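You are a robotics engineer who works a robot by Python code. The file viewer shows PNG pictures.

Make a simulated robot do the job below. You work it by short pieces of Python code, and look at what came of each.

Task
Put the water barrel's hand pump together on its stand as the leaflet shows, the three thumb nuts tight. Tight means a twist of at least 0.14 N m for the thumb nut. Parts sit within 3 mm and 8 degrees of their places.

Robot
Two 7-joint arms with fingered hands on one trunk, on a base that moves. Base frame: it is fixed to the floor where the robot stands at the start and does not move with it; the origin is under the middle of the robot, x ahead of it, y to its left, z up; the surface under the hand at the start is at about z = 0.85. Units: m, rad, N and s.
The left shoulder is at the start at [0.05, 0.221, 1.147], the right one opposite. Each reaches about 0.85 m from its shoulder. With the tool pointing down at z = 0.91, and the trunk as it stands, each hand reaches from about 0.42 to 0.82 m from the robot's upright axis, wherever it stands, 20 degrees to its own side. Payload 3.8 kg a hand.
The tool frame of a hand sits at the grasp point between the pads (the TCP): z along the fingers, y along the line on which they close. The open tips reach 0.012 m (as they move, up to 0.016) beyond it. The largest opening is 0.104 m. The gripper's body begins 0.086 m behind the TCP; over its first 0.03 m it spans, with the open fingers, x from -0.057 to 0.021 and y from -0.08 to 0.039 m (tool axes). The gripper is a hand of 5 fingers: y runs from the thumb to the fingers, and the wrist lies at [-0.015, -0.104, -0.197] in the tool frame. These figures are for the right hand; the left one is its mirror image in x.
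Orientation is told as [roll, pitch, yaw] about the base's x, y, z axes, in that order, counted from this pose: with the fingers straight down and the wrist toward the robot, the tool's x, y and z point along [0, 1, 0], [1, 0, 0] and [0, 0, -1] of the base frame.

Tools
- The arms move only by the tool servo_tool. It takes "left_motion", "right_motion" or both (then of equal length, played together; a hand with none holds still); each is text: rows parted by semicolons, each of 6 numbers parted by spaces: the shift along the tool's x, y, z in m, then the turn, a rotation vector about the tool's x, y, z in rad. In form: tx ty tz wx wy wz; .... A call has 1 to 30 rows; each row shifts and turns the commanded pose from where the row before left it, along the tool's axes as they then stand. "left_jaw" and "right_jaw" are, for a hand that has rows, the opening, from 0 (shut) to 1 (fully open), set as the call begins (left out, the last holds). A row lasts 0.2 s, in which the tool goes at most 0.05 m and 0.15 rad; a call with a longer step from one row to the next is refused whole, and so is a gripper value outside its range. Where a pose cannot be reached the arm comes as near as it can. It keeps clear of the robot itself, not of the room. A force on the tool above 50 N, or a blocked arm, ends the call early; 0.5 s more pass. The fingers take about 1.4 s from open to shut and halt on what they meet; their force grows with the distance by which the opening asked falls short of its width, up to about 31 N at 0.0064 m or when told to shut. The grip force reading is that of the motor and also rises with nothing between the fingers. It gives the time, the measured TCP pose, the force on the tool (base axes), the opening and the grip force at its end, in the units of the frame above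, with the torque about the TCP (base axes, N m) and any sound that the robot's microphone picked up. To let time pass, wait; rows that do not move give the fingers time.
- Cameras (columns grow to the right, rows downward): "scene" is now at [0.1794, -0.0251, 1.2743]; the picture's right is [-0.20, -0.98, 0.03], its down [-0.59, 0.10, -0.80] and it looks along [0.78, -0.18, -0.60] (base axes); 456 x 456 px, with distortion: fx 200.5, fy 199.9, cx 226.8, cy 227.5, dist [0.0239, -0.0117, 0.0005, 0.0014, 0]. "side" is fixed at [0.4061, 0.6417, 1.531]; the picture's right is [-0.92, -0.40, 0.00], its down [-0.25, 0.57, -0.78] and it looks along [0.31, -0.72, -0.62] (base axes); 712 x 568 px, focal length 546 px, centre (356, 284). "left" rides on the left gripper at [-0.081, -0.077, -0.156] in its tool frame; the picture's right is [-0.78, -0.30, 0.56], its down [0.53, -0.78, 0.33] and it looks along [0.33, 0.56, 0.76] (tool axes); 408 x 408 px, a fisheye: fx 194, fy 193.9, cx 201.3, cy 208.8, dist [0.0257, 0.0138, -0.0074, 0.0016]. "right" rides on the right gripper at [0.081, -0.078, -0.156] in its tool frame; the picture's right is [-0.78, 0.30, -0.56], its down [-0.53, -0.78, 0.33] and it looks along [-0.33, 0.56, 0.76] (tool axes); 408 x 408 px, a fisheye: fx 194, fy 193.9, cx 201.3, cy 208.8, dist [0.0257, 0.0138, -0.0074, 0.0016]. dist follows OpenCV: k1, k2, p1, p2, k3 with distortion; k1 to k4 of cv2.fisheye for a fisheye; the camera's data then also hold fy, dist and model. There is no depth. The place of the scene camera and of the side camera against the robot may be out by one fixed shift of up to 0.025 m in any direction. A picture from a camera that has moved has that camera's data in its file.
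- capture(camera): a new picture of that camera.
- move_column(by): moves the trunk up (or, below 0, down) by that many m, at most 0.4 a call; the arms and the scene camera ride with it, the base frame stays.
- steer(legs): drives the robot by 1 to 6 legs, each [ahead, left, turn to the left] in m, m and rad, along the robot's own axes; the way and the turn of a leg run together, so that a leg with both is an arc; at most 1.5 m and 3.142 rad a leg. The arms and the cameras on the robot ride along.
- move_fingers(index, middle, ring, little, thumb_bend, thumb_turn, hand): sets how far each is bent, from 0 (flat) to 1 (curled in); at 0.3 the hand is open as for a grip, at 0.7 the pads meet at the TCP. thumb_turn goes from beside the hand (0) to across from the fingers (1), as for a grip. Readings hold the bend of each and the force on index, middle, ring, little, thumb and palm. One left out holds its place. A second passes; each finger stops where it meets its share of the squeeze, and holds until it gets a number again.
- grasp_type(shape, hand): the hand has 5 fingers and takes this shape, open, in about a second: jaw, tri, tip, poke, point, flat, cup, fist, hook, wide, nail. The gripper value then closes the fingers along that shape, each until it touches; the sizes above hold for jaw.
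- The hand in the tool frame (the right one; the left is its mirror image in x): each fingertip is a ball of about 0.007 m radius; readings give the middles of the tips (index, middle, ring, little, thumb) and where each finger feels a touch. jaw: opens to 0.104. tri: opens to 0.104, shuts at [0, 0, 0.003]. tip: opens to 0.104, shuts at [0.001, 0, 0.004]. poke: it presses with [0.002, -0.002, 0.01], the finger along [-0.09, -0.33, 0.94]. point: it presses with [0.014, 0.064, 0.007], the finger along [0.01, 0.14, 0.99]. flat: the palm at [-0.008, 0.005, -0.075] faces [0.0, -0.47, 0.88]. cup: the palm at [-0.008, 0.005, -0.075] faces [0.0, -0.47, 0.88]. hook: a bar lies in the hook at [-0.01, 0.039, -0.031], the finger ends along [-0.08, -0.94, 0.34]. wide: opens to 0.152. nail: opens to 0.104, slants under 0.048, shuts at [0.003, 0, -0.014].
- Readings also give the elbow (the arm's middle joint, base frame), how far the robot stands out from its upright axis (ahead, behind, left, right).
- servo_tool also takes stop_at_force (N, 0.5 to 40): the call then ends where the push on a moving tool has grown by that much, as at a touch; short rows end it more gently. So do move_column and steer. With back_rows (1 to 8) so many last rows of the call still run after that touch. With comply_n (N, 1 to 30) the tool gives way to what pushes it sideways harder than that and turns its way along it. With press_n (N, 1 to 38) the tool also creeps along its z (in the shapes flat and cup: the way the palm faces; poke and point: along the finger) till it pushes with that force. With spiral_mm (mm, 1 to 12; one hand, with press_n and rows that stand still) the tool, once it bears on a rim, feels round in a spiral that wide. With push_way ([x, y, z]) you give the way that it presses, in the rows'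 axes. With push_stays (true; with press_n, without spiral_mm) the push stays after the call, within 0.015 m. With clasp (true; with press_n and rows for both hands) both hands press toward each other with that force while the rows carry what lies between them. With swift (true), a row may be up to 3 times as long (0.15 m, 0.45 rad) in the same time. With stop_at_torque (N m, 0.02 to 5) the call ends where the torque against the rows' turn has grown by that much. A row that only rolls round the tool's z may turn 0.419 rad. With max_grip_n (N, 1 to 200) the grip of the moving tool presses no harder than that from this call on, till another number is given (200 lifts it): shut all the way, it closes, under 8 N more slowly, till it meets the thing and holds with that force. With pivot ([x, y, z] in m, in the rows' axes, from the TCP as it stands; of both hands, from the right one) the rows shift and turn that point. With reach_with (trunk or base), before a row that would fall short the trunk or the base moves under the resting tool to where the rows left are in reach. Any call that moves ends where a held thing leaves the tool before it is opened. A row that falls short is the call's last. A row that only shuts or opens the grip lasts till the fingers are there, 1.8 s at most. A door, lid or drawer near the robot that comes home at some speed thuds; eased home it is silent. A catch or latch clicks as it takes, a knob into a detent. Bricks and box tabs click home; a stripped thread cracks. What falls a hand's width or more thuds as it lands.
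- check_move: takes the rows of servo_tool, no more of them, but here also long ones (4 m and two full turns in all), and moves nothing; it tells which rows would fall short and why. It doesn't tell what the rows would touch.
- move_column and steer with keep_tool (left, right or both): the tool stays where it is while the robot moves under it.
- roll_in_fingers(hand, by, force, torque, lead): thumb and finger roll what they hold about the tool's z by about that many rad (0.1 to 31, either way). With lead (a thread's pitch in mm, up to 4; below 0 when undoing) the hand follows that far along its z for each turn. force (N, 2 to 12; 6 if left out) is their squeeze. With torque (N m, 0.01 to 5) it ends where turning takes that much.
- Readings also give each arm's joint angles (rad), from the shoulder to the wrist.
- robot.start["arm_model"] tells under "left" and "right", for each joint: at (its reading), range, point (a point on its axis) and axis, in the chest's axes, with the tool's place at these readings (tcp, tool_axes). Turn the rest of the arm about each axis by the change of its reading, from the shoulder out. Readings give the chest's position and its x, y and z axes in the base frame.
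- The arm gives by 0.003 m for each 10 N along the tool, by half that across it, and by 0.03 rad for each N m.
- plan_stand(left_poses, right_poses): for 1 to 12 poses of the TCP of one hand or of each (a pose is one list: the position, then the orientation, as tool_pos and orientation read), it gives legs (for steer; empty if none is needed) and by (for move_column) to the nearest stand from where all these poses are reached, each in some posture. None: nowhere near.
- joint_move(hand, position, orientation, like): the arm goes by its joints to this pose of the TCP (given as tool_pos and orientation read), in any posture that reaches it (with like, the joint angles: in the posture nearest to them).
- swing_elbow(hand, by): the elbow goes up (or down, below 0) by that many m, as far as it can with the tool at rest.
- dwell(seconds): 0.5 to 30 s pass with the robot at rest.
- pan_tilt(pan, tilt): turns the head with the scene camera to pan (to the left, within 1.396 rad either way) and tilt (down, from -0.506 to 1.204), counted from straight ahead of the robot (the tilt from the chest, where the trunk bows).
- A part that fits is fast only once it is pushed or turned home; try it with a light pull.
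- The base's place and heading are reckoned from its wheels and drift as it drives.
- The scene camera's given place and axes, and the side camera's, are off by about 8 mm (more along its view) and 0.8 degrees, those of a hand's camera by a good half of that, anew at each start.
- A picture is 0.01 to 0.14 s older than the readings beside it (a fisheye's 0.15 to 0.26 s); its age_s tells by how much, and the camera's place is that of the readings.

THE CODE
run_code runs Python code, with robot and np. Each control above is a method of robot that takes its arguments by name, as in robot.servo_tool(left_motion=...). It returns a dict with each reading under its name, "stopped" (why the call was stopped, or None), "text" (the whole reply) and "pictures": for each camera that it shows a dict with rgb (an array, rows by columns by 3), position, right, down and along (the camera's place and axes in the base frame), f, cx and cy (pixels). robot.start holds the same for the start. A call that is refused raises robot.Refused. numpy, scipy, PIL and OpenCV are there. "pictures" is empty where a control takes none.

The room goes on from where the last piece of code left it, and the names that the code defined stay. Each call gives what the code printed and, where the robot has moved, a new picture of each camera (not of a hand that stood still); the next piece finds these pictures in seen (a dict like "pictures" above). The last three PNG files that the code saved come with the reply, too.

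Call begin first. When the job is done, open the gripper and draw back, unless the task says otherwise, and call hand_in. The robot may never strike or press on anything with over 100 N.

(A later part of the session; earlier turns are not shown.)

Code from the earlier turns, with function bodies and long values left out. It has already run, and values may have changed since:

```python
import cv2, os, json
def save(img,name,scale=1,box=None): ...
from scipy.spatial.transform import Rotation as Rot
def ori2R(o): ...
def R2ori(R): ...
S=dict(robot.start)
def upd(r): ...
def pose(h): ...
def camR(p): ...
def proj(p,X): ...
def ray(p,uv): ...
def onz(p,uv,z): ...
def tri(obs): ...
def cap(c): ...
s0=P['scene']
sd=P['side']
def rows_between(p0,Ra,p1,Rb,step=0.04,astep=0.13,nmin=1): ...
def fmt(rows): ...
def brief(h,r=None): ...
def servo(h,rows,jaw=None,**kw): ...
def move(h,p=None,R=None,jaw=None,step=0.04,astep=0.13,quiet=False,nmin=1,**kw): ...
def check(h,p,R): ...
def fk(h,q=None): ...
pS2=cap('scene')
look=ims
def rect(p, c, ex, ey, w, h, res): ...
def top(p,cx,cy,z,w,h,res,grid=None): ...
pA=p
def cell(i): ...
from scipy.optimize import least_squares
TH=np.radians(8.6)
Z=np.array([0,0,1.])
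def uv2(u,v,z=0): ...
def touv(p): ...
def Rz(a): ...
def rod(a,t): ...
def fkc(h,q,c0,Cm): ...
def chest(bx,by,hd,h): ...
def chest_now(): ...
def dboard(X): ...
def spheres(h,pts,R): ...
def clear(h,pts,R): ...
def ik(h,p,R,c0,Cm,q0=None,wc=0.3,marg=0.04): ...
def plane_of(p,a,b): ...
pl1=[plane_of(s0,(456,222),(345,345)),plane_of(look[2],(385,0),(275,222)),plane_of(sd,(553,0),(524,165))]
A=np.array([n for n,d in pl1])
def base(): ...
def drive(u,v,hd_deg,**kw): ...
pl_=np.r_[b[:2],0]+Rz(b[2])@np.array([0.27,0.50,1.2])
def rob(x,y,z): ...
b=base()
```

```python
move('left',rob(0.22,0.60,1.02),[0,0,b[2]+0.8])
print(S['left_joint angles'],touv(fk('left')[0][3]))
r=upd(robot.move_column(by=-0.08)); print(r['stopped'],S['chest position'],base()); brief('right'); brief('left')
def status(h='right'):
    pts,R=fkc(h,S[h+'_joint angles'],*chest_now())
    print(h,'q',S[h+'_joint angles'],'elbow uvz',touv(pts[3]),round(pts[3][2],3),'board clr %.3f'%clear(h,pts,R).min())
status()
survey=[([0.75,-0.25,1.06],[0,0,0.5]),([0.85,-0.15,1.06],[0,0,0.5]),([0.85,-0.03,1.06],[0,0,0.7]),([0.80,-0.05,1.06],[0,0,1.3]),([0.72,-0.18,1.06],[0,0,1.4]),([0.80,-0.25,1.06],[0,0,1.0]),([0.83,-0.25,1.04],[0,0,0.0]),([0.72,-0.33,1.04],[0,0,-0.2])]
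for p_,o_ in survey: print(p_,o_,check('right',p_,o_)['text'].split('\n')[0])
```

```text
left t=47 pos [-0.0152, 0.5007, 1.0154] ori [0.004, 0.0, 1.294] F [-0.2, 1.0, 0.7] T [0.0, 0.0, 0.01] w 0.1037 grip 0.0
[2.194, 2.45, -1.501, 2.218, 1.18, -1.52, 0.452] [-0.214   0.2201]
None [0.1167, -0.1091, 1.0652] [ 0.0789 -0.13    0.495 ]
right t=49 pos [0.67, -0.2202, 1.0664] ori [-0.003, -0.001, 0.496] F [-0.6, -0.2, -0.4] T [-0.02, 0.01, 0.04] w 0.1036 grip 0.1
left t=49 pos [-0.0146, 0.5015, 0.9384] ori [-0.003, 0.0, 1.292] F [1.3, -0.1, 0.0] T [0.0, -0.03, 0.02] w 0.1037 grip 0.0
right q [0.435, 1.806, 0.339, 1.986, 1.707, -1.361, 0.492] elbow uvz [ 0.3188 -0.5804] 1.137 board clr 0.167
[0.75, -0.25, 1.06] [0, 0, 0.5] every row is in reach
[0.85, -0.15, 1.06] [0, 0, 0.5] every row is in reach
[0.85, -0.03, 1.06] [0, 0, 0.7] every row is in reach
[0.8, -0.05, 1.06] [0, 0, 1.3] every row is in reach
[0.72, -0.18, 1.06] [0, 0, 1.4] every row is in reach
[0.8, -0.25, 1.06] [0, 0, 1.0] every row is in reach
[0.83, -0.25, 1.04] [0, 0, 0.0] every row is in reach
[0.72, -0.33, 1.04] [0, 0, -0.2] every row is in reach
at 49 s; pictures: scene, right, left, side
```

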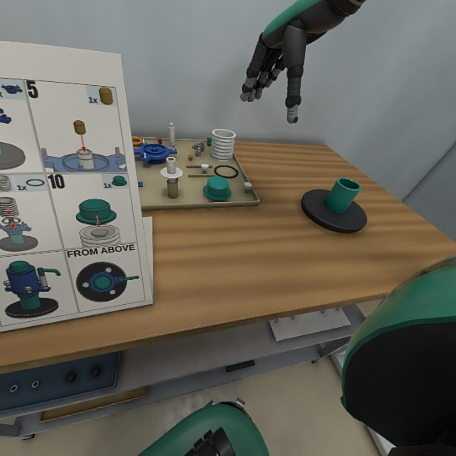

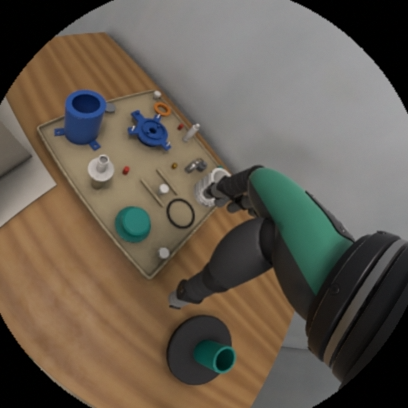

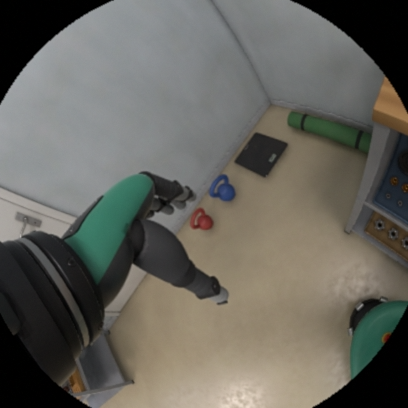

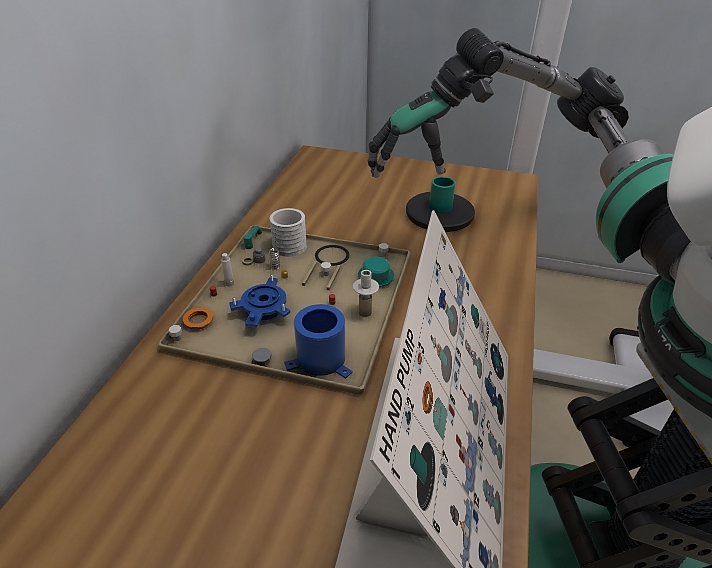

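```python
def shot(c='right',wait=True):
    if wait: upd(robot.dwell(seconds=0.5))
    p=dict(cap(c)); 
    if c in('right','left'): p['tcp'],p['R']=pose(c); p['tips']=np.array(S[c+'_fingertips'])
    p['base']=base(); p['cam']=c
    return p
SV=[shot()]
survey=[([0.75,-0.25,1.04],[0,0,0.5]),([0.85,-0.15,1.03],[0,0,0.5]),([0.87,-0.03,1.0],[0,0,0.7]),([0.83,-0.05,1.02],[0,0,1.3]),([0.72,-0.18,1.03],[0,0,1.4]),([0.80,-0.25,1.03],[0,0,1.0]),([0.83,-0.25,1.03],[0,0,0.0]),([0.72,-0.33,1.02],[0,0,-0.2]),
 ([0.78,-0.2,1.05],[0.35,0,0.4]),([0.80,-0.15,1.05],[-0.35,0,0.6]),([0.78,-0.15,1.05],[0,-0.4,0.7]),([0.75,-0.2,1.15],[0,0.15,0.5])]
for p_,o_ in survey:
    r=move('right',p_,o_); status()
    if r['stopped']: break
    SV.append(shot())
save(np.vstack([np.hstack([p['rgb'] for p in SV[1+4*i:5+4*i]]) for i in range(3)]),'a.png')
```

```text
right t=51 pos [0.7464, -0.2474, 1.0384] ori [0.004, -0.007, 0.499] F [-0.1, -0.1, 0.0] T [0.0, -0.01, 0.0] w 0.1036 grip 0.1
right q [0.22, 1.869, 0.344, 1.744, 1.751, -1.18, 0.288] elbow uvz [ 0.3338 -0.5689] 1.15 board clr 0.190
right t=53 pos [0.8498, -0.1508, 1.0317] ori [-0.004, 0.002, 0.498] F [0.2, 0.4, -0.1] T [0.02, -0.01, 0.02] w 0.1036 grip 0.1
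right q [-0.419, 2.335, 0.62, 1.222, 2.077, -0.949, 0.159] elbow uvz [ 0.4221 -0.455 ] 1.208 board clr 0.173
right t=55 pos [0.8687, -0.0317, 1.0003] ori [0.006, 0.003, 0.704] F [-0.6, 0.4, -0.2] T [0.01, -0.01, 0.0] w 0.1036 grip 0.1
right q [-0.805, 2.567, 0.979, 0.859, 2.107, -0.993, -0.038] elbow uvz [ 0.4786 -0.3691] 1.163 board clr 0.155
right t=57 pos [0.8298, -0.0487, 1.0174] ori [-0.006, -0.003, 1.3] F [0.9, -0.7, 1.1] T [-0.02, 0.02, 0.02] w 0.1036 grip 0.0
right q [-0.873, 2.494, 1.201, 0.78, 2.304, -1.253, -0.738] elbow uvz [ 0.4811 -0.3858] 1.148 board clr 0.153
right t=60 pos [0.7236, -0.179, 1.0309] ori [-0.002, 0.006, 1.401] F [0.3, -0.4, 1.5] T [0.0, 0.01, -0.02] w 0.1036 grip 0.0
right q [-0.56, 1.909, 1.14, 1.492, 2.171, -1.358, -0.648] elbow uvz [ 0.3945 -0.5366] 1.126 board clr 0.179
right t=62 pos [0.7956, -0.2559, 1.0338] ori [0.004, 0.0, 1.001] F [0.2, -0.5, 0.5] T [0.02, 0.0, 0.04] w 0.1036 grip 0.0
right q [-0.515, 1.892, 1.068, 1.295, 2.03, -1.311, -0.487] elbow uvz [ 0.3897 -0.5405] 1.126 board clr 0.261
right t=64 pos [0.8312, -0.2459, 1.0306] ori [0.004, 0.002, -0.005] F [0.0, 0.0, 0.3] T [0.01, -0.01, 0.0] w 0.1036 grip 0.0
right q [-0.536, 1.988, 1.028, 1.463, 1.407, -1.314, 0.768] elbow uvz [ 0.4015 -0.5226] 1.149 board clr 0.209
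right t=66 pos [0.7203, -0.3287, 1.0196] ori [0.003, -0.003, -0.197] F [-0.3, -0.4, -0.5] T [0.01, -0.02, 0.0] w 0.1036 grip 0.0
right q [-0.271, 1.524, 1.026, 1.97, 1.168, -1.693, 0.927] elbow uvz [ 0.3274 -0.5882] 1.062 board clr 0.210
right t=68 pos [0.7806, -0.1997, 1.0477] ori [0.343, -0.003, 0.397] F [0.5, 0.3, 0.2] T [0.01, -0.01, 0.02] w 0.1036 grip 0.1
right q [-0.461, 1.838, 1.037, 1.517, 1.862, -1.162, 0.393] elbow uvz [ 0.3775 -0.5517] 1.122 board clr 0.221
right t=71 pos [0.8005, -0.1487, 1.0506] ori [-0.347, -0.001, 0.605] F [0.1, -0.2, 0.2] T [0.03, -0.02, 0.01] w 0.1036 grip 0.0
right q [-0.44, 2.182, 0.929, 1.569, 1.499, -1.194, 0.325] elbow uvz [ 0.4128 -0.4862] 1.188 board clr 0.087
right t=72 pos [0.7792, -0.1519, 1.0533] ori [0.001, -0.405, 0.699] F [0.6, 0.9, 0.6] T [0.01, -0.03, 0.01] w 0.1036 grip 0.0
right q [-0.396, 1.737, 0.963, 1.843, 1.524, -0.806, 0.297] elbow uvz [ 0.3594 -0.5667] 1.103 board clr 0.141
right t=74 pos [0.7485, -0.1993, 1.1481] ori [-0.004, 0.155, 0.499] F [-0.1, -0.8, -0.3] T [-0.01, 0.0, -0.01] w 0.1036 grip 0.1
right q [-0.333, 2.169, 1.054, 1.288, 1.857, -1.555, 0.241] elbow uvz [ 0.3938 -0.4937] 1.204 board clr 0.218
at 75 s; pictures: scene, right, side, a.png
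```

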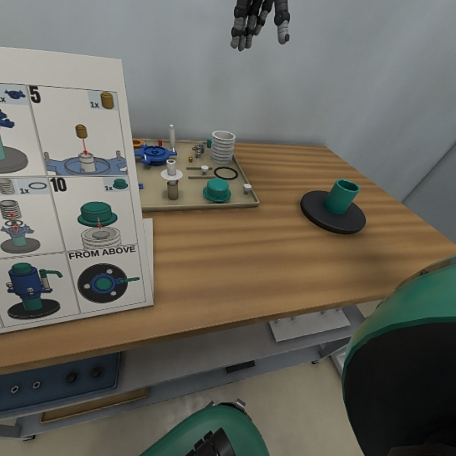

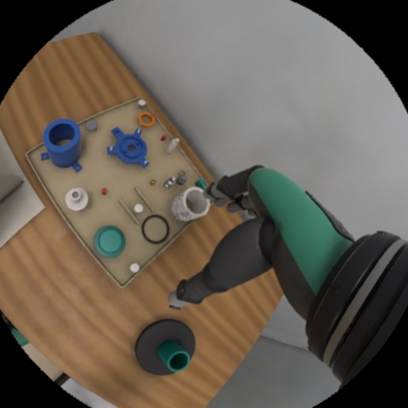

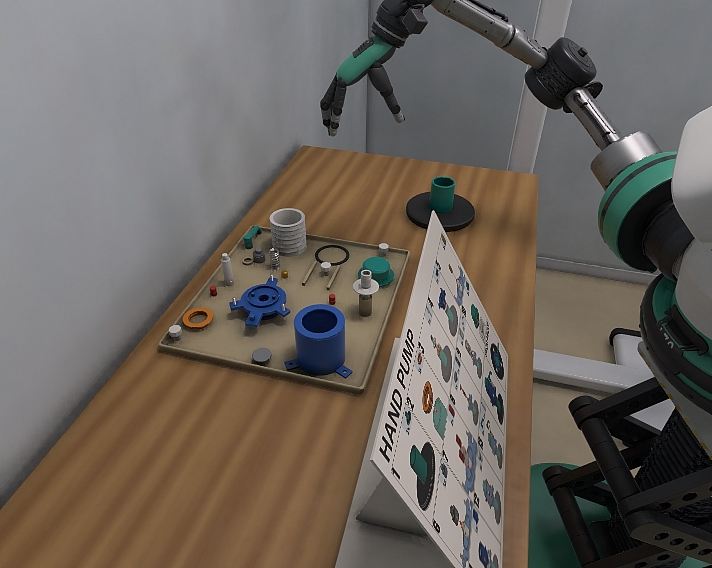

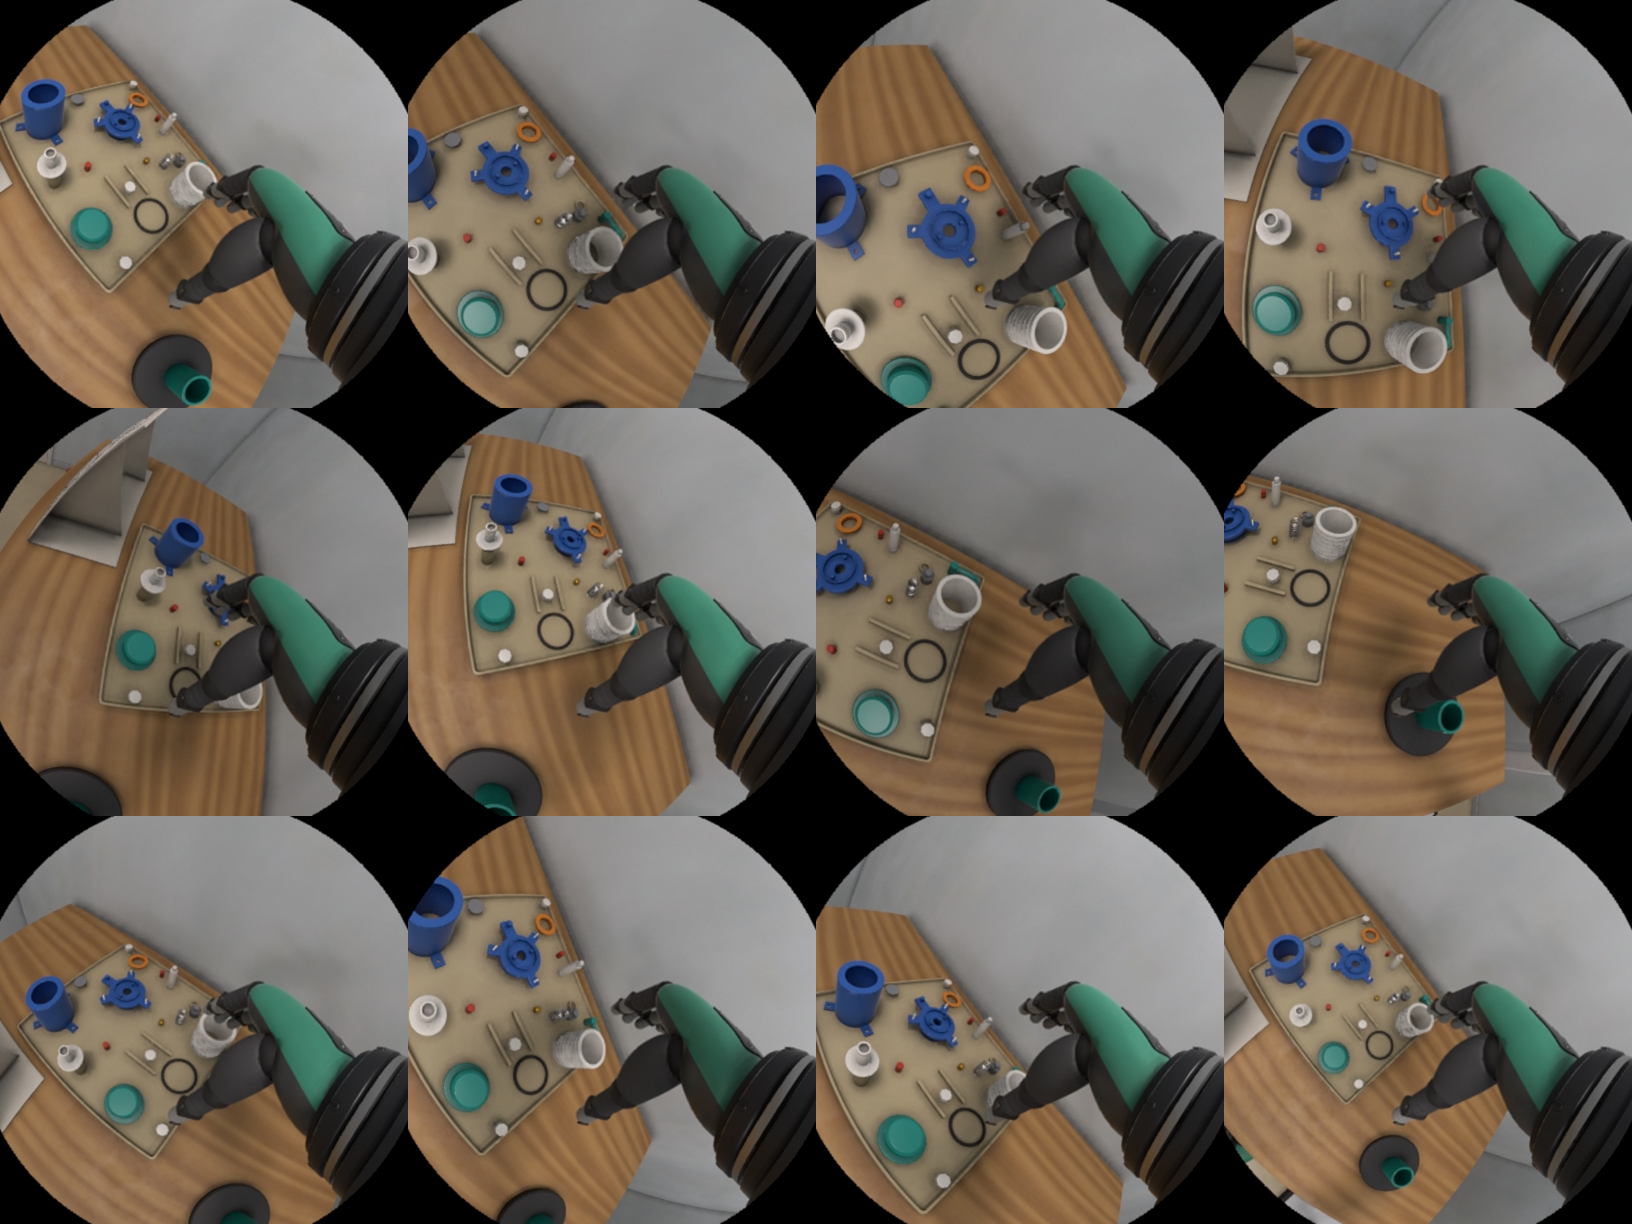

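```python
CAL={'right':np.zeros(6),'left':np.zeros(6),'scene':np.zeros(6),'side':np.zeros(6)}
def corr(p,x=None):
    if x is None: x=CAL[p['cam']]
    q=dict(p); Rc=camR(p); u_,s_,vt=np.linalg.svd(Rc); Rc=u_@vt
    q['position']=np.array(p['position'])+Rc@x[:3]; Rn=Rc@Rot.from_rotvec(x[3:6]).as_matrix()
    q['right'],q['down'],q['along']=Rn[:,0],Rn[:,1],Rn[:,2]; return q
# hand mask for the open jaw
stack=np.array([p['rgb'].astype(float) for p in SV]); 
hm=np.zeros((408,408),np.uint8)
cv2.fillPoly(hm,[np.array([(200,188),(225,170),(260,160),(300,178),(355,228),(408,225),(408,408),(330,385),(300,330),(268,275),(215,296),(175,313),(163,298),(195,268),(228,222),(205,205)])],1)
yy,xx=np.mgrid[:408,:408]; hm[np.hypot(xx-201.3,yy-208.8)>212]=1
def score(im,kind):
    f=im.astype(float)+4; r,g,b_=f[...,0],f[...,1],f[...,2]; s=r+g+b_
    if kind=='red': return np.clip((r-g)-25,0,None)*((r-g)/s>0.12)
    if kind=='gold': return np.clip((r-b_)/s-0.17,0,None)
    if kind=='orange': return np.clip((r-b_)/s-0.17,0,0.12)
    if kind=='dark': return np.clip(np.median(s)*0.62-s,0,None)
    if kind=='grey': return np.clip(0.05-(r-b_)/s,0,0.04)
def blob(p,X,kind,rad,res=0.0004):
    X=np.array(X,float); uvs=proj(p,[X+rad*0.75*np.array([np.cos(a),np.sin(a),0]) for a in np.arange(8)*np.pi/4])
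    if (uvs<1).any() or (uvs>406).any() or hm[uvs[:,1].astype(int),uvs[:,0].astype(int)].any(): return None
    for it in range(3):
        im=rect(p,X,[1,0,0],[0,1,0],2*rad,2*rad,res); sc=score(im,kind); n=im.shape[0]
        g=(np.arange(n)-(n-1)/2)*res; sc=sc*(np.hypot(g[:,None],g[None,:])<rad)
        if (sc>0).sum()<50: return None
        if kind in('dark','orange'):
            ii,jj=np.nonzero(sc>0); w=np.sqrt(sc[ii,jj]); r0=0.034 if kind=='dark' else 0.021
            s=least_squares(lambda c:w*(np.hypot(g[jj]-c[0],g[ii]-c[1])-c[2]),[0,0,r0],loss='cauchy',f_scale=0.003*w.mean()).x; X=X+[s[0],s[1],0]
        else: X=X+[(sc.sum(0)@g)/sc.sum(),(sc.sum(1)@g)/sc.sum(),0]
    return proj(p,X)[0]
ims=[top(corr(SV[i]),0.83,-0.06,0.865,0.5,0.5,0.001,0.05) for i in (2,4,10)]
save(np.hstack(ims),'a.png')
```

```text
at 75 s; pictures: a.png
```

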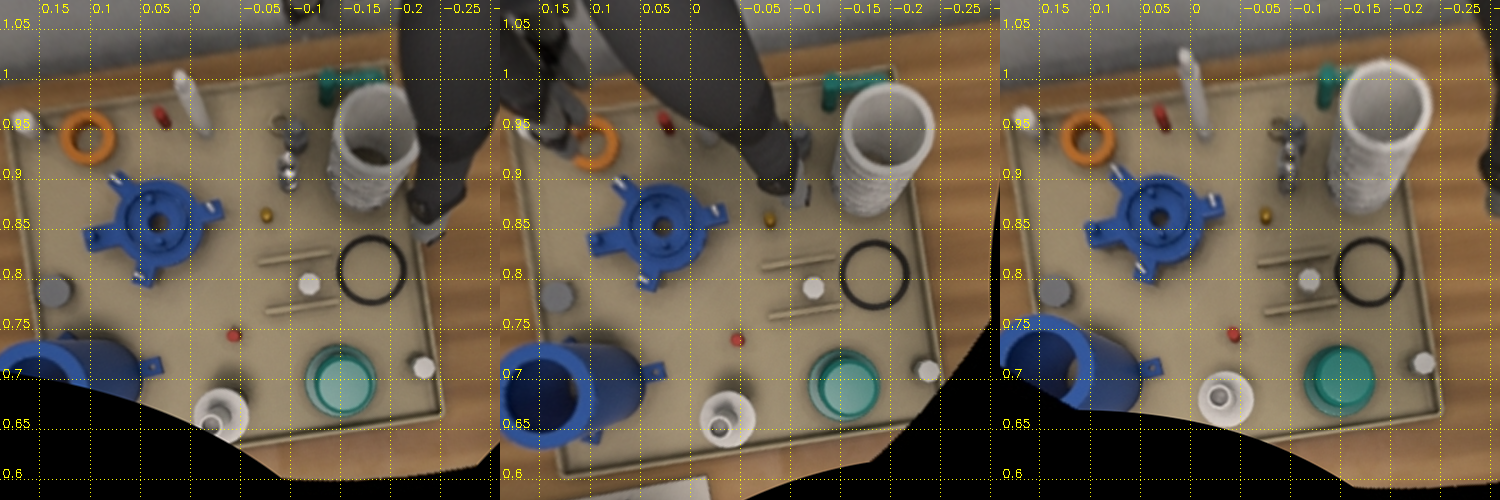

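```python
FE={'red1':([0.957,0.027,0.867],'red',0.02),'red2':([0.743,-0.044,0.867],'red',0.02),'gold':([0.862,-0.077,0.865],'gold',0.016),
    'oring':([0.807,-0.182,0.861],'dark',0.046),'gasket':([0.939,0.102,0.868],'orange',0.036),'disc':([0.787,0.134,0.868],'grey',0.024)}
def bundle(SV,FE,cam='right',its=2):
    for it in range(its):
        obs=[]
        for i,p in enumerate(SV):
            for k,(X,kind,rad) in FE.items():
                uv=blob(corr(p),X,kind,rad)
                if uv is not None: obs.append((i,k,uv))
        ks=list(FE)
        def f(x):
            cs=[corr(p,x[:6]) for p in SV]
            return np.r_[np.concatenate([proj(cs[i],x[6+3*ks.index(k):9+3*ks.index(k)])[0]-uv for i,k,uv in obs]),x[:3]/0.005*0.3,x[3:6]/0.008*0.3]
        s=least_squares(f,np.r_[CAL[cam],np.concatenate([FE[k][0] for k in ks])],loss='soft_l1',f_scale=0.4,x_scale=0.001)
        CAL[cam]=s.x[:6]
        for j,k in enumerate(ks): FE[k]=(s.x[6+3*j:9+3*j],)+FE[k][1:]
    res=f(s.x)[:-6].reshape(-1,2); cov=np.linalg.inv(s.jac.T@s.jac)*np.mean(res**2)
    print('cal',s.x[:6],'sd',np.sqrt(np.diag(cov))[:6],'rms',np.sqrt(np.mean(res**2)),len(obs))
    for j,k in enumerate(ks): print(k,FE[k][0],' '.join('%d:(%.1f,%.1f)'%(i,*r_) for (i,kk,_),r_ in zip(obs,res) if kk==k))
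bundle(SV,FE,its=3)
```

```text
cal [ 0.0053  0.0039  0.0031 -0.0035 -0.0025 -0.0006] sd [0.0013 0.0014 0.0008 0.0027 0.0023 0.0022] rms 0.4735195192719892 67
red1 [0.9622 0.0199 0.8709] 0:(-0.5,0.2) 1:(0.2,0.2) 2:(-0.1,-0.4) 3:(-0.3,0.2) 6:(0.3,-0.3) 7:(0.1,-0.0) 8:(-0.1,-0.2) 9:(0.0,0.8) 10:(-0.1,0.2) 11:(0.1,0.1) 12:(0.3,-0.6)
red2 [ 0.7465 -0.052   0.8734] 0:(-0.1,0.1) 1:(0.6,-0.2) 2:(0.0,-0.2) 3:(-0.2,0.0) 4:(0.4,0.3) 5:(-0.1,-0.7) 6:(-0.2,-0.2) 7:(0.4,-0.1) 9:(0.1,0.8) 10:(-0.2,0.8) 11:(-0.1,-0.3) 12:(-0.1,-0.2)
gold [ 0.8662 -0.0832  0.8653] 0:(-0.2,0.1) 1:(0.4,0.0) 2:(-0.1,-0.3) 3:(-0.2,0.0) 4:(0.5,0.1) 6:(-0.0,-0.2) 7:(0.2,0.0) 8:(-0.1,-0.2) 9:(-0.0,0.9) 10:(-0.1,0.5) 11:(-0.1,-0.1) 12:(0.1,-0.3)
oring [ 0.8129 -0.1887  0.8598] 0:(-0.2,0.1) 1:(0.3,-0.1) 2:(-0.1,-0.3) 3:(-0.2,0.2) 4:(0.3,0.0) 6:(-0.2,-0.0) 7:(0.2,-0.1) 8:(-0.1,-0.2) 10:(-0.1,0.7) 11:(-0.4,-0.1) 12:(0.1,0.0)
gasket [0.9427 0.0927 0.8684] 0:(-0.6,0.3) 1:(0.2,0.1) 2:(-0.0,-0.4) 3:(0.4,0.1) 6:(-0.2,-0.5) 7:(-0.0,-0.2) 9:(-0.1,0.8) 10:(0.0,0.2) 11:(-0.0,0.1) 12:(-0.0,-0.4)
disc [0.79   0.1277 0.8671] 0:(3.6,0.9) 1:(0.0,0.2) 2:(-0.2,-0.3) 3:(-0.1,-0.2) 4:(0.7,-0.1) 5:(-0.2,-0.6) 6:(-0.4,-0.2) 9:(-0.1,0.8) 10:(0.1,0.3) 11:(1.8,0.8) 12:(-0.4,-0.7)
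at 75 s; pictures: none, as the robot has not moved
```

```python
def circ3(c,r,n=[0,0,1],N=48):
    n=np.array(n,float); n/=np.linalg.norm(n); a=np.cross(n,[1,0,0] if abs(n[0])<0.9 else [0,1,0]); a/=np.linalg.norm(a); b_=np.cross(n,a)
    t=np.linspace(0,2*np.pi,N+1); return np.array(c,float)+r*(np.cos(t)[:,None]*a+np.sin(t)[:,None]*b_)
def view(p,X,half,n=600,up=None):
    # virtual pinhole camera aimed at X; half = half width in m at X
    q=corr(p); o=np.array(q['position']); d=np.array(X,float)-o; D=np.linalg.norm(d); d/=D
    upv=np.array([0,0,1.]) if up is None else np.array(up,float)
    r=np.cross(d,upv)
    if np.linalg.norm(r)<0.05: r=np.array(q['right'])-d*(d@q['right'])
    r/=np.linalg.norm(r); dn=np.cross(d,r)
    im=rect(q,X,r,dn,2*half,2*half,2*half/n)
    return dict(rgb=np.ascontiguousarray(im),position=o,right=r,down=dn,along=d,f=D*n/(2*half),cx=(n-1)/2,cy=(n-1)/2)
def draw(v,P3,col=(255,255,0),dots=True):
    uv=proj(v,P3)
    if dots:
        for a in uv: cv2.circle(v['rgb'],(int(round(a[0]*16)),int(round(a[1]*16))),16,col,-1,cv2.LINE_AA,4)
    else: cv2.polylines(v['rgb'],[np.round(uv*16).astype(np.int32)],False,col,1,cv2.LINE_AA,4)
def bright(im,g=0.7): return (255*(im/255.)**g).astype(np.uint8)
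def tipsview(p,half=0.04,n=450,c=(0,0,0),hand=None):
    hand=hand or p
    v=view(p,hand['tcp']+hand['R']@np.array(c,float),half,n); v['rgb']=bright(v['rgb'])
    for t in hand['tips']:
        X=hand['tcp']+hand['R']@t; draw(v,circ3(X,0.007,X-v['position'],24))
    draw(v,[hand['tcp']],(255,0,0))
    return v['rgb']
move('right',[0.62,-0.27,1.05],[0,0,0.3])
out=[]; HS={}
def jaw(h,j,n=1,**kw): return servo(h,[np.zeros(6)]*n,jaw=j,**kw)
for shp in ('jaw','tri','tip','nail'):
    r=upd(robot.grasp_type(shape=shp,hand='right'))
    for j in (0.3,0.12):
        jaw('right',j); p=shot(); HS[shp,j]=p; print(shp,j,S['right_width'],S['right_fingertips'],S['right_bend']); out.append(tipsview(p,0.045,400))
save(np.vstack([np.hstack(out[0::2]),np.hstack(out[1::2])]),'a.png')
```

```text
right t=76 pos [0.6245, -0.2689, 1.0505] ori [0.008, -0.003, 0.299] F [-0.3, -0.7, -0.2] T [-0.01, -0.02, 0.03] w 0.1037 grip 0.2
jaw 0.3 0.0325 [[0.0062, 0.0222, 0.0041], [-0.0109, 0.0227, 0.0038], [-0.0269, 0.023, 0.0001], [-0.0424, 0.0242, -0.0115], [0.0, -0.0236, 0.0031]] [0.58, 0.58, 0.58, 0.58, 0.57, 1.0]
jaw 0.12 0.0128 [[0.0058, 0.0136, 0.0044], [-0.011, 0.0131, 0.0041], [-0.0275, 0.0139, -0.0001], [-0.0434, 0.0165, -0.0123], [-0.0007, -0.0137, 0.0028]] [0.65, 0.65, 0.65, 0.65, 0.65, 1.0]
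tri 0.3 0.0308 [[0.0078, 0.0229, 0.0046], [-0.0079, 0.0223, 0.0038], [-0.0259, -0.0076, -0.0561], [-0.0349, -0.0078, -0.0621], [0.0005, -0.0237, 0.0033]] [0.57, 0.58, 0.95, 0.96, 0.57, 1.0]
tri 0.12 0.0133 [[0.0082, 0.0128, 0.004], [-0.0089, 0.0128, 0.0038], [-0.0248, -0.0066, -0.0552], [-0.0368, -0.0081, -0.0623], [-0.0003, -0.0139, 0.0031]] [0.65, 0.65, 0.95, 0.96, 0.65, 1.0]
tip 0.3 0.0321 [[-0.0002, 0.023, 0.0038], [-0.0084, -0.0041, -0.0466], [-0.0248, -0.0066, -0.0552], [-0.036, -0.0082, -0.0617], [0.0004, -0.0231, 0.0024]] [0.58, 0.93, 0.95, 0.96, 0.58, 1.0]
tip 0.12 0.0143 [[0.0015, 0.0125, 0.0039], [-0.0094, -0.004, -0.0475], [-0.0252, -0.0068, -0.055], [-0.037, -0.0076, -0.0621], [0.0001, -0.0138, 0.0032]] [0.65, 0.93, 0.95, 0.96, 0.64, 1.0]
nail 0.3 0.0306 [[0.0021, 0.0234, -0.0146], [-0.0094, -0.004, -0.0475], [-0.0252, -0.0068, -0.055], [-0.0359, -0.0082, -0.0619], [0.0016, -0.0228, -0.0151]] [0.7, 0.93, 0.95, 0.96, 0.5, 1.0]
nail 0.12 0.0129 [[0.0033, 0.0134, -0.0149], [-0.0094, -0.004, -0.0475], [-0.0252, -0.0068, -0.055], [-0.0367, -0.0076, -0.0604], [0.0022, -0.0135, -0.0149]] [0.73, 0.93, 0.95, 0.96, 0.5, 1.0]
at 98 s; pictures: scene, right, side, a.png
```

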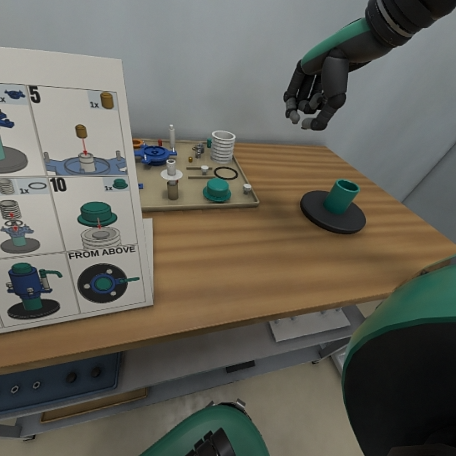

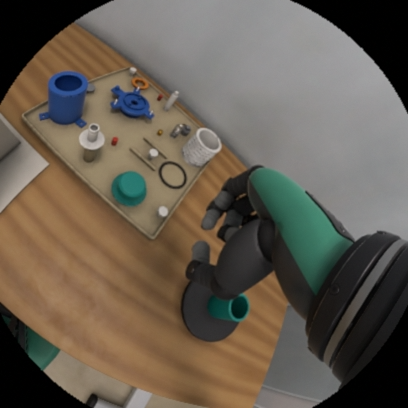

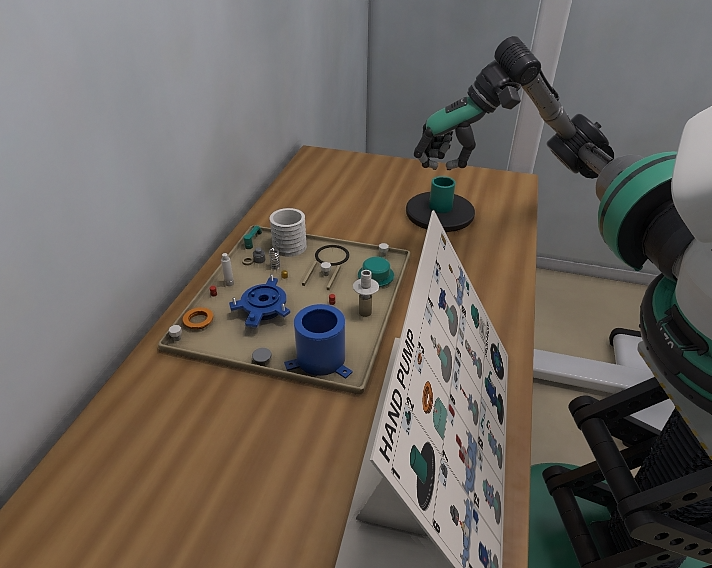

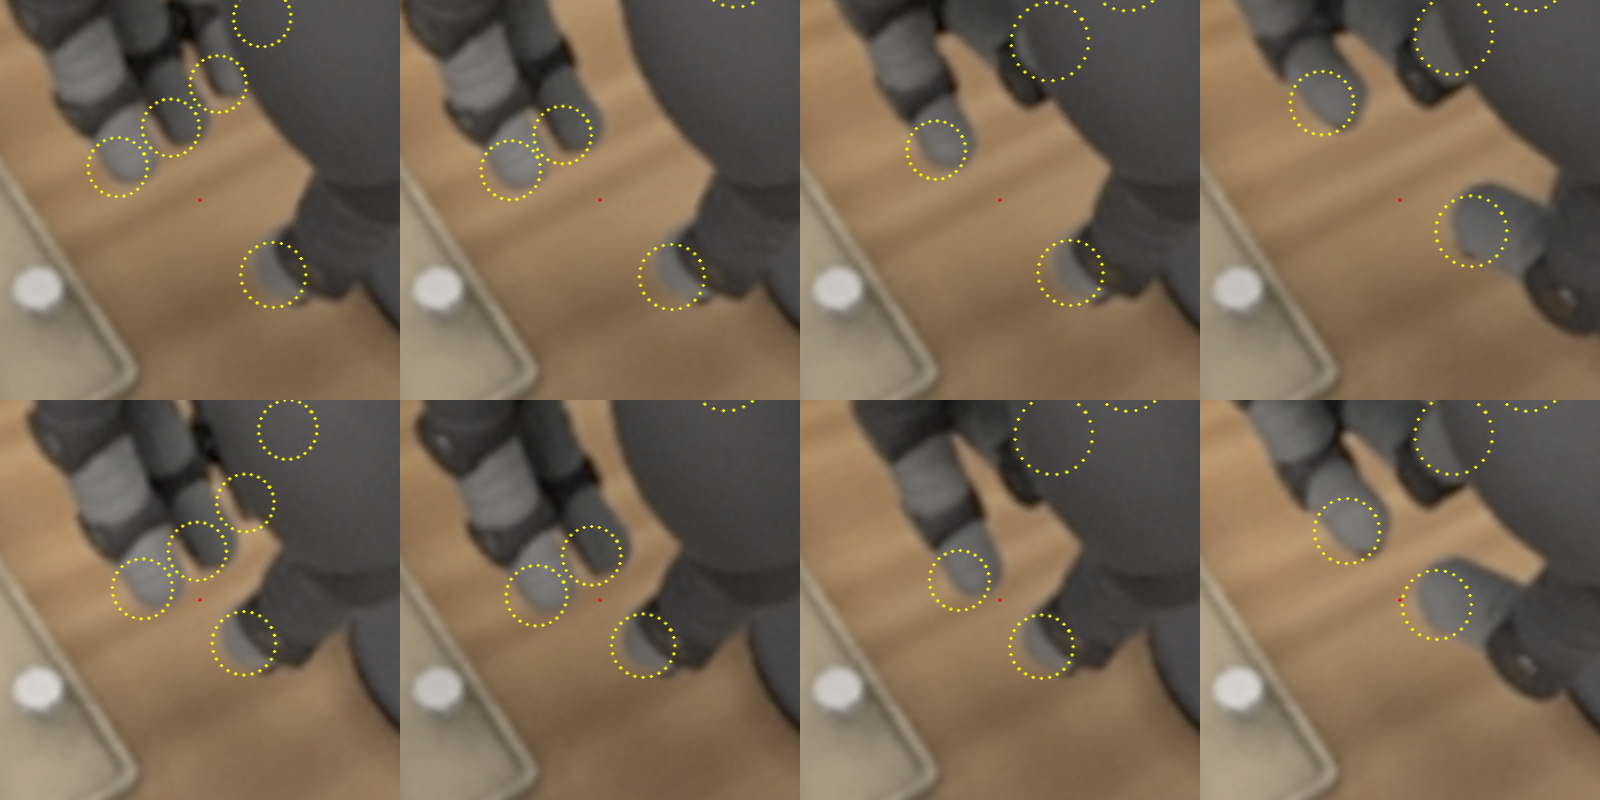

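```python
upd(robot.grasp_type(shape='tip',hand='right')); jaw('right',1.0)
Xs,e=tri([(corr(SV[1]),(195,389)),(corr(SV[7]),(230,391)),(corr(SV[8]),(225,308)),(corr(SV[12]),(177,361))]); print(Xs,e)
ST=[]
for yaw,dz,off in [(0.3,0.05,0),(0.9,0.035,0),(1.5,0.035,0),(0.6,0.035,0.03),(0,0.035,0),(-0.6,0.035,0),(-1.2,0.035,0),(-0.3,0.04,0.04)]:
    R=ori2R([0,0,yaw]); pt=Xs+[0,0,dz]-R[:,0]*(0.01+off)
    t=check('right',pt,R)['text'].split('\n')[0]
    if 'every row' not in t: print(yaw,t); continue
    r=move('right',pt,R); status(); ST.append(shot())
out=[view(p,Xs-[0,0,0.02],0.07,400)['rgb'] for p in ST]
while len(out)%4: out.append(out[0]*0)
save(bright(np.vstack([np.hstack(out[i:i+4]) for i in range(0,len(out),4)])),'a.png')
```

```text
[ 0.6584 -0.4491  0.9345] [array([-0.4, -0.2]), array([ 0.9, -0.2]), array([0. , 0.9]), array([ 0. , -0.5])]
right t=101 pos [0.6607, -0.458, 0.9867] ori [0.002, 0.0, 0.295] F [-0.9, -0.1, 0.8] T [0.03, -0.01, 0.01] w 0.0946 grip 0.1
right q [-0.089, 1.033, 1.239, 1.943, 1.241, -1.827, -0.012] elbow uvz [ 0.2703 -0.5816] 0.933 board clr 0.292
right t=104 pos [0.6647, -0.4563, 0.97] ori [-0.003, 0.0, 0.904] F [0.3, -0.7, -0.1] T [-0.01, -0.01, 0.01] w 0.0946 grip 0.0
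right q [-0.052, 1.091, 1.154, 1.696, 1.536, -1.852, -0.595] elbow uvz [ 0.2816 -0.5821] 0.949 board clr 0.294
right t=107 pos [0.6683, -0.4512, 0.9685] ori [-0.004, -0.001, 1.508] F [0.1, -1.0, 0.3] T [-0.02, 0.01, -0.02] w 0.0946 grip 0.0
right q [-0.096, 1.309, 1.002, 1.403, 1.862, -1.951, -1.143] elbow uvz [ 0.3061 -0.5915] 1.001 board clr 0.292
right t=111 pos [0.6804, -0.4827, 0.9685] ori [0.005, -0.001, 0.604] F [-1.1, 0.4, -0.8] T [0.01, 0.0, 0.0] w 0.0946 grip 0.1
right q [-0.133, 1.087, 1.22, 1.7, 1.41, -1.758, -0.401] elbow uvz [ 0.272  -0.5864] 0.951 board clr 0.294
right t=114 pos [0.6593, -0.4569, 0.9697] ori [0.001, -0.008, -0.002] F [-0.2, 0.7, -0.7] T [0.01, -0.01, 0.03] w 0.0946 grip 0.1
right q [-0.209, 0.988, 1.251, 2.072, 1.08, -1.778, 0.283] elbow uvz [ 0.2497 -0.5822] 0.93 board clr 0.293
right t=117 pos [0.653, -0.4587, 0.9679] ori [-0.002, 0.001, -0.602] F [-0.3, -0.2, -1.3] T [0.01, -0.01, -0.03] w 0.0946 grip 0.0
right q [-0.297, 1.093, 1.189, 2.157, 0.84, -1.96, 0.916] elbow uvz [ 0.2573 -0.5909] 0.957 board clr 0.293
-1.2 right hand would fall short: row 5 (row 5: joint 1, 6 at its end (1 is at the shoulder); short by 0.002 m and 0.122 rad; another posture of the arm reaches the last pose; with reach_with the robot looks for a place from which the rows are in reach)
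right t=120 pos [0.6402, -0.4969, 0.9759] ori [-0.004, 0.003, -0.301] F [-0.4, 0.3, -0.4] T [0.01, 0.01, 0.0] w 0.0946 grip 0.1
right q [-0.269, 0.974, 1.335, 2.098, 0.948, -1.873, 0.468] elbow uvz [ 0.2376 -0.583 ] 0.932 board clr 0.293
at 121 s; pictures: scene, right, side, a.png
```

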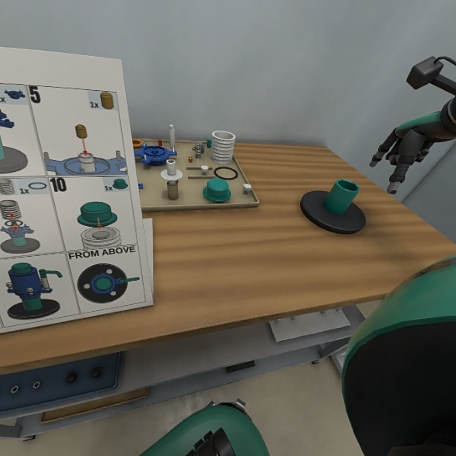

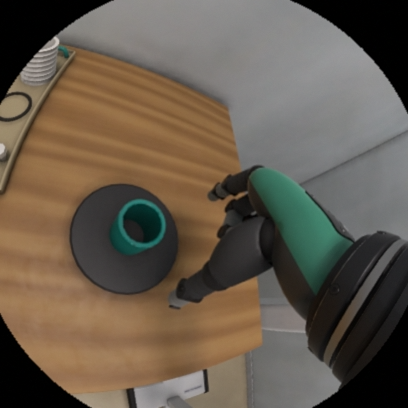

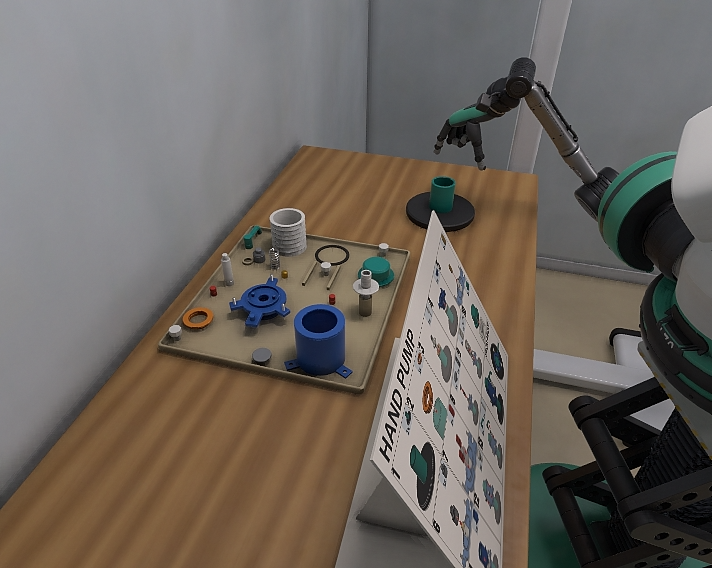

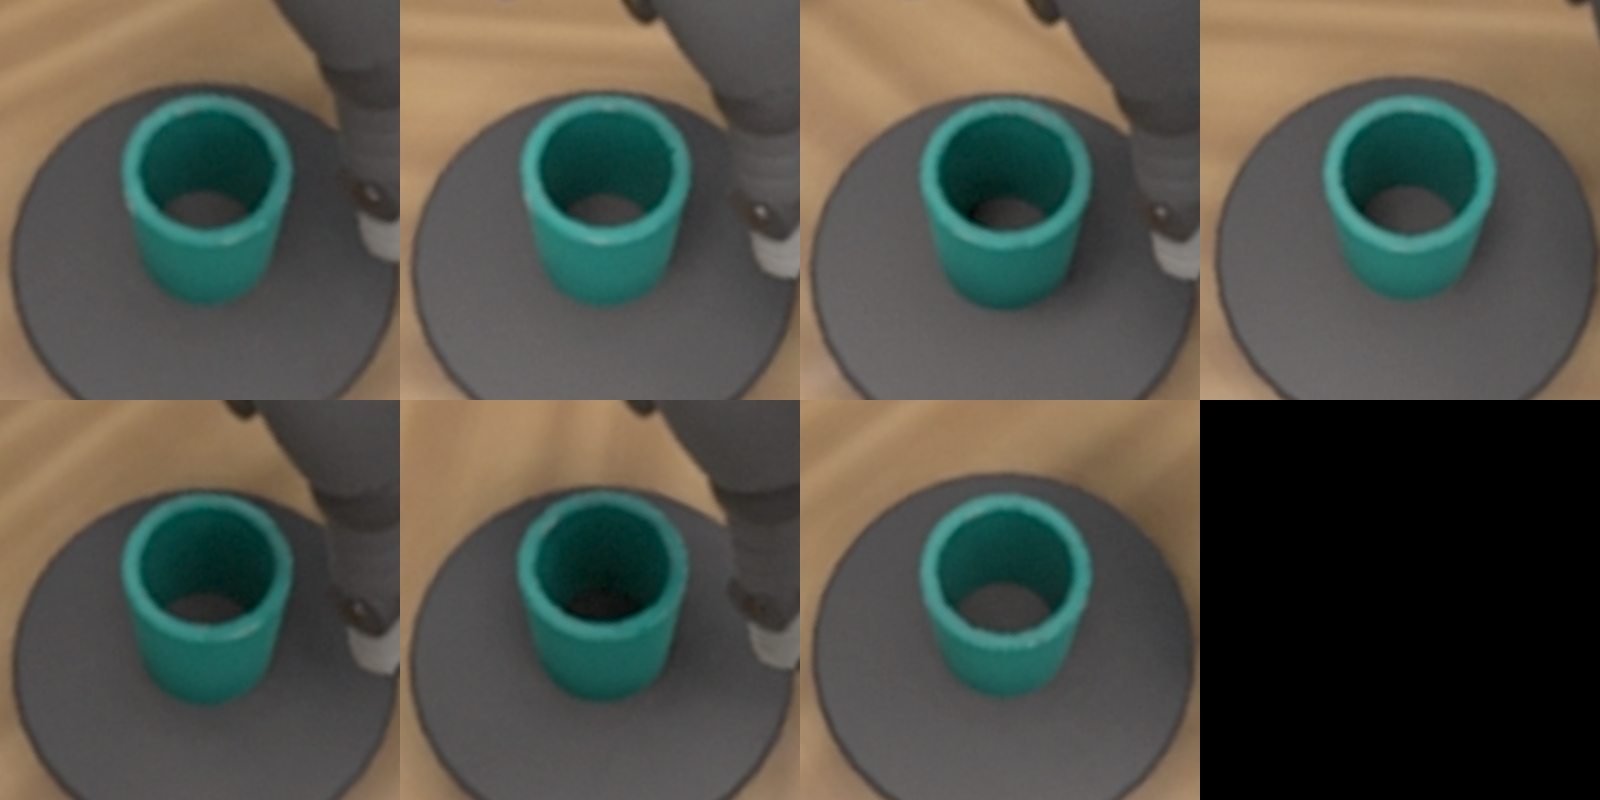

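```python
from scipy.ndimage import map_coordinates, gaussian_filter, spline_filter
def _coef(p):
    if '_sp' not in p: p['_sp']=[spline_filter(np.sqrt(np.asarray(p['rgb'])[...,k].astype(float)+5)*16,3) for k in range(3)]
    return p['_sp']
def edges(p,uv,nrm,w=2.0,pol=0):
    t=np.arange(-w-0.75,w+0.76,0.25); tg=np.stack([-nrm[:,1],nrm[:,0]],1); prof=0
    for s in(-0.6,0,0.6):
        Q=uv[:,None,:]+t[None,:,None]*nrm[:,None,:]+s*tg[:,None,:]
        prof=prof+np.stack([map_coordinates(c,[Q[...,1],Q[...,0]],order=3,prefilter=False,mode='nearest') for c in _coef(p)],-1)/3
    g=(prof[:,4:]-prof[:,:-4]); tt=t[2:-2]
    m=np.linalg.norm(g,axis=2)
    if pol: m=m*(np.sign(g.sum(2))==pol)
    ispk=np.zeros_like(m,bool); ispk[:,1:-1]=(m[:,1:-1]>=m[:,:-2])&(m[:,1:-1]>=m[:,2:])
    sc=m*ispk*np.exp(-0.5*(tt/w)**2); k=np.clip(sc.argmax(1),1,len(tt)-2); i=np.arange(len(uv))
    a,b_,c=m[i,k-1],m[i,k],m[i,k+1]; d=tt[k]+0.25*np.clip(0.5*(a-c)/(a-2*b_+c-1e-9),-1,1)
    return uv+d[:,None]*nrm, np.where(sc.max(1)>0,b_,0)
def curve(q,c,e,ax=None):
    # e: ('c',dz,r,a0,a1,pol) circle, angles in deg from the side facing the camera; ('s',dz0,dz1,r,side,pol) silhouette
    c=np.asarray(c,float); ax=Z if ax is None else ax
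    d=np.array(q['position'])-c; d=d-ax*(d@ax); D=np.linalg.norm(d); a=d/D; b_=np.cross(ax,a)
    if e[0]=='c':
        n=e[6] if len(e)>6 else max(4,int(abs(e[4]-e[3])/10)); t=np.radians(np.linspace(e[3],e[4],n))
        rad=np.cos(t)[:,None]*a+np.sin(t)[:,None]*b_; return c+ax*e[1]+e[2]*rad, rad, np.cross(ax,rad)
    t=np.arccos(np.clip(e[3]/D,-1,1))*e[4]; rad=np.cos(t)*a+np.sin(t)*b_; n=e[6] if len(e)>6 else 8
    return c+np.linspace(e[1],e[2],n)[:,None]*ax+e[3]*rad, np.tile(rad,(n,1)), np.tile(ax,(n,1))
def fitmodel(ps,model,x0,ws=(3,2,1.2),prior=None,minedge=5,mask=None,verbose=True):
    # model(x,i)-> list of (centre, axis, [edges]); ps raw pictures
    qs=[corr(p) for p in ps]; x=np.array(x0,float)
    def pts(x,i):
        L=[(curve(qs[i],c,e,ax),e[5]) for c,ax,es in model(x,i) for e in es]
        return [np.vstack([l[0][k] for l in L]) for k in range(3)]+[np.concatenate([np.full(len(l[0][0]),l[1]) for l in L])]
    for w in ws:
        D=[]
        for i,p in enumerate(ps):
            X,rad,tan,pol=pts(x,i); uv=proj(qs[i],X); tg=proj(qs[i],X+1e-4*tan)-uv; tg/=np.linalg.norm(tg,axis=1)[:,None]
            nr=np.stack([tg[:,1],-tg[:,0]],1); nr*=np.sign(((proj(qs[i],X+1e-4*rad)-uv)*nr).sum(1)+1e-12)[:,None]
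            e=np.zeros_like(uv); s=np.zeros(len(uv))
            for pv in np.unique(pol):
                k=pol==pv; e[k],s[k]=edges(p,uv[k],nr[k],w,pv)
            wt=np.clip((s-minedge)/10,0,1); hh,ww=p['rgb'].shape[:2]
            ok=(uv[:,0]>2)&(uv[:,0]<ww-3)&(uv[:,1]>2)&(uv[:,1]<hh-3); wt*=ok
            mk=p.get('mask',mask)
            if mk is not None: wt*=1-mk[np.clip(uv[:,1].round().astype(int),0,hh-1),np.clip(uv[:,0].round().astype(int),0,ww-1)]
            D.append((e,nr,wt))
        def f(x):
            r=np.concatenate([((proj(qs[i],pts(x,i)[0])-D[i][0])*D[i][1]).sum(1)*D[i][2] for i in range(len(ps))])
            return r if prior is None else np.r_[r,prior(x)]
        s=least_squares(f,x,loss='cauchy',f_scale=0.25*w,x_scale=0.001); x=s.x
    r=f(x); n=sum((d[2]>0).sum() for d in D)
    if verbose: print('fit',np.round(x,4),'n',n,'med %.2f'%np.median(np.abs(r[r!=0])))
    return x
def showfit(ps,model,x,X,half,n=400,cols=4,g=0.7):
    out=[]
    for i,p in enumerate(ps):
        v=view(p,X,half,n); v['rgb']=bright(v['rgb'],g)
        for c,ax,es in model(x,i):
            for e in es: draw(v,curve(v,c,e,ax)[0])
        out.append(v['rgb'])
    cols=min(cols,len(out))
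    while len(out)%cols: out.append(out[0]*0)
    return np.vstack([np.hstack(out[i:i+cols]) for i in range(0,len(out),cols)])
neck=lambda x,i:[(x[:3],Z,[('c',0,x[3],0,350,-1),('c',0,x[4],0,350,1)])]
xs=fitmodel(ST,neck,[*Xs,0.027,0.022],ws=(4,3,2,1.2))
NO=[]
for p in ST+[SV[1],SV[7],SV[8],SV[12]]:
    m=lambda x,i:neck(np.r_[x,xs[2:]],i); x=fitmodel([p],m,xs[:2],ws=(2.5,1.5,1.2)); NO.append((p,proj(corr(p),np.r_[x,xs[2]])[0]))
save(showfit(ST,neck,xs,xs[:3],0.04),'a.png')
r=upd(robot.swing_elbow(hand='right',by=0.15)); status()
```

```text
fit [ 0.6583 -0.4513  0.9388  0.0269  0.0214] n 485 med 0.28
fit [ 0.6579 -0.4514] n 69 med 0.15
fit [ 0.6589 -0.4509] n 70 med 0.15
fit [ 0.6588 -0.4514] n 70 med 0.10
fit [ 0.6593 -0.452 ] n 70 med 0.15
fit [ 0.6576 -0.4515] n 70 med 0.11
fit [ 0.6579 -0.4511] n 69 med 0.13
fit [ 0.6583 -0.4512] n 69 med 0.16
fit [ 0.6586 -0.4516] n 67 med 0.15
fit [ 0.6592 -0.4503] n 70 med 0.23
fit [ 0.6592 -0.4504] n 69 med 0.17
fit [ 0.6598 -0.4498] n 68 med 0.21
right q [-1.161, 0.963, 1.855, 2.096, 1.288, -1.475, 0.667] elbow uvz [ 0.1614 -0.6097] 1.042 board clr 0.295
at 125 s; pictures: scene, side, a.png
```

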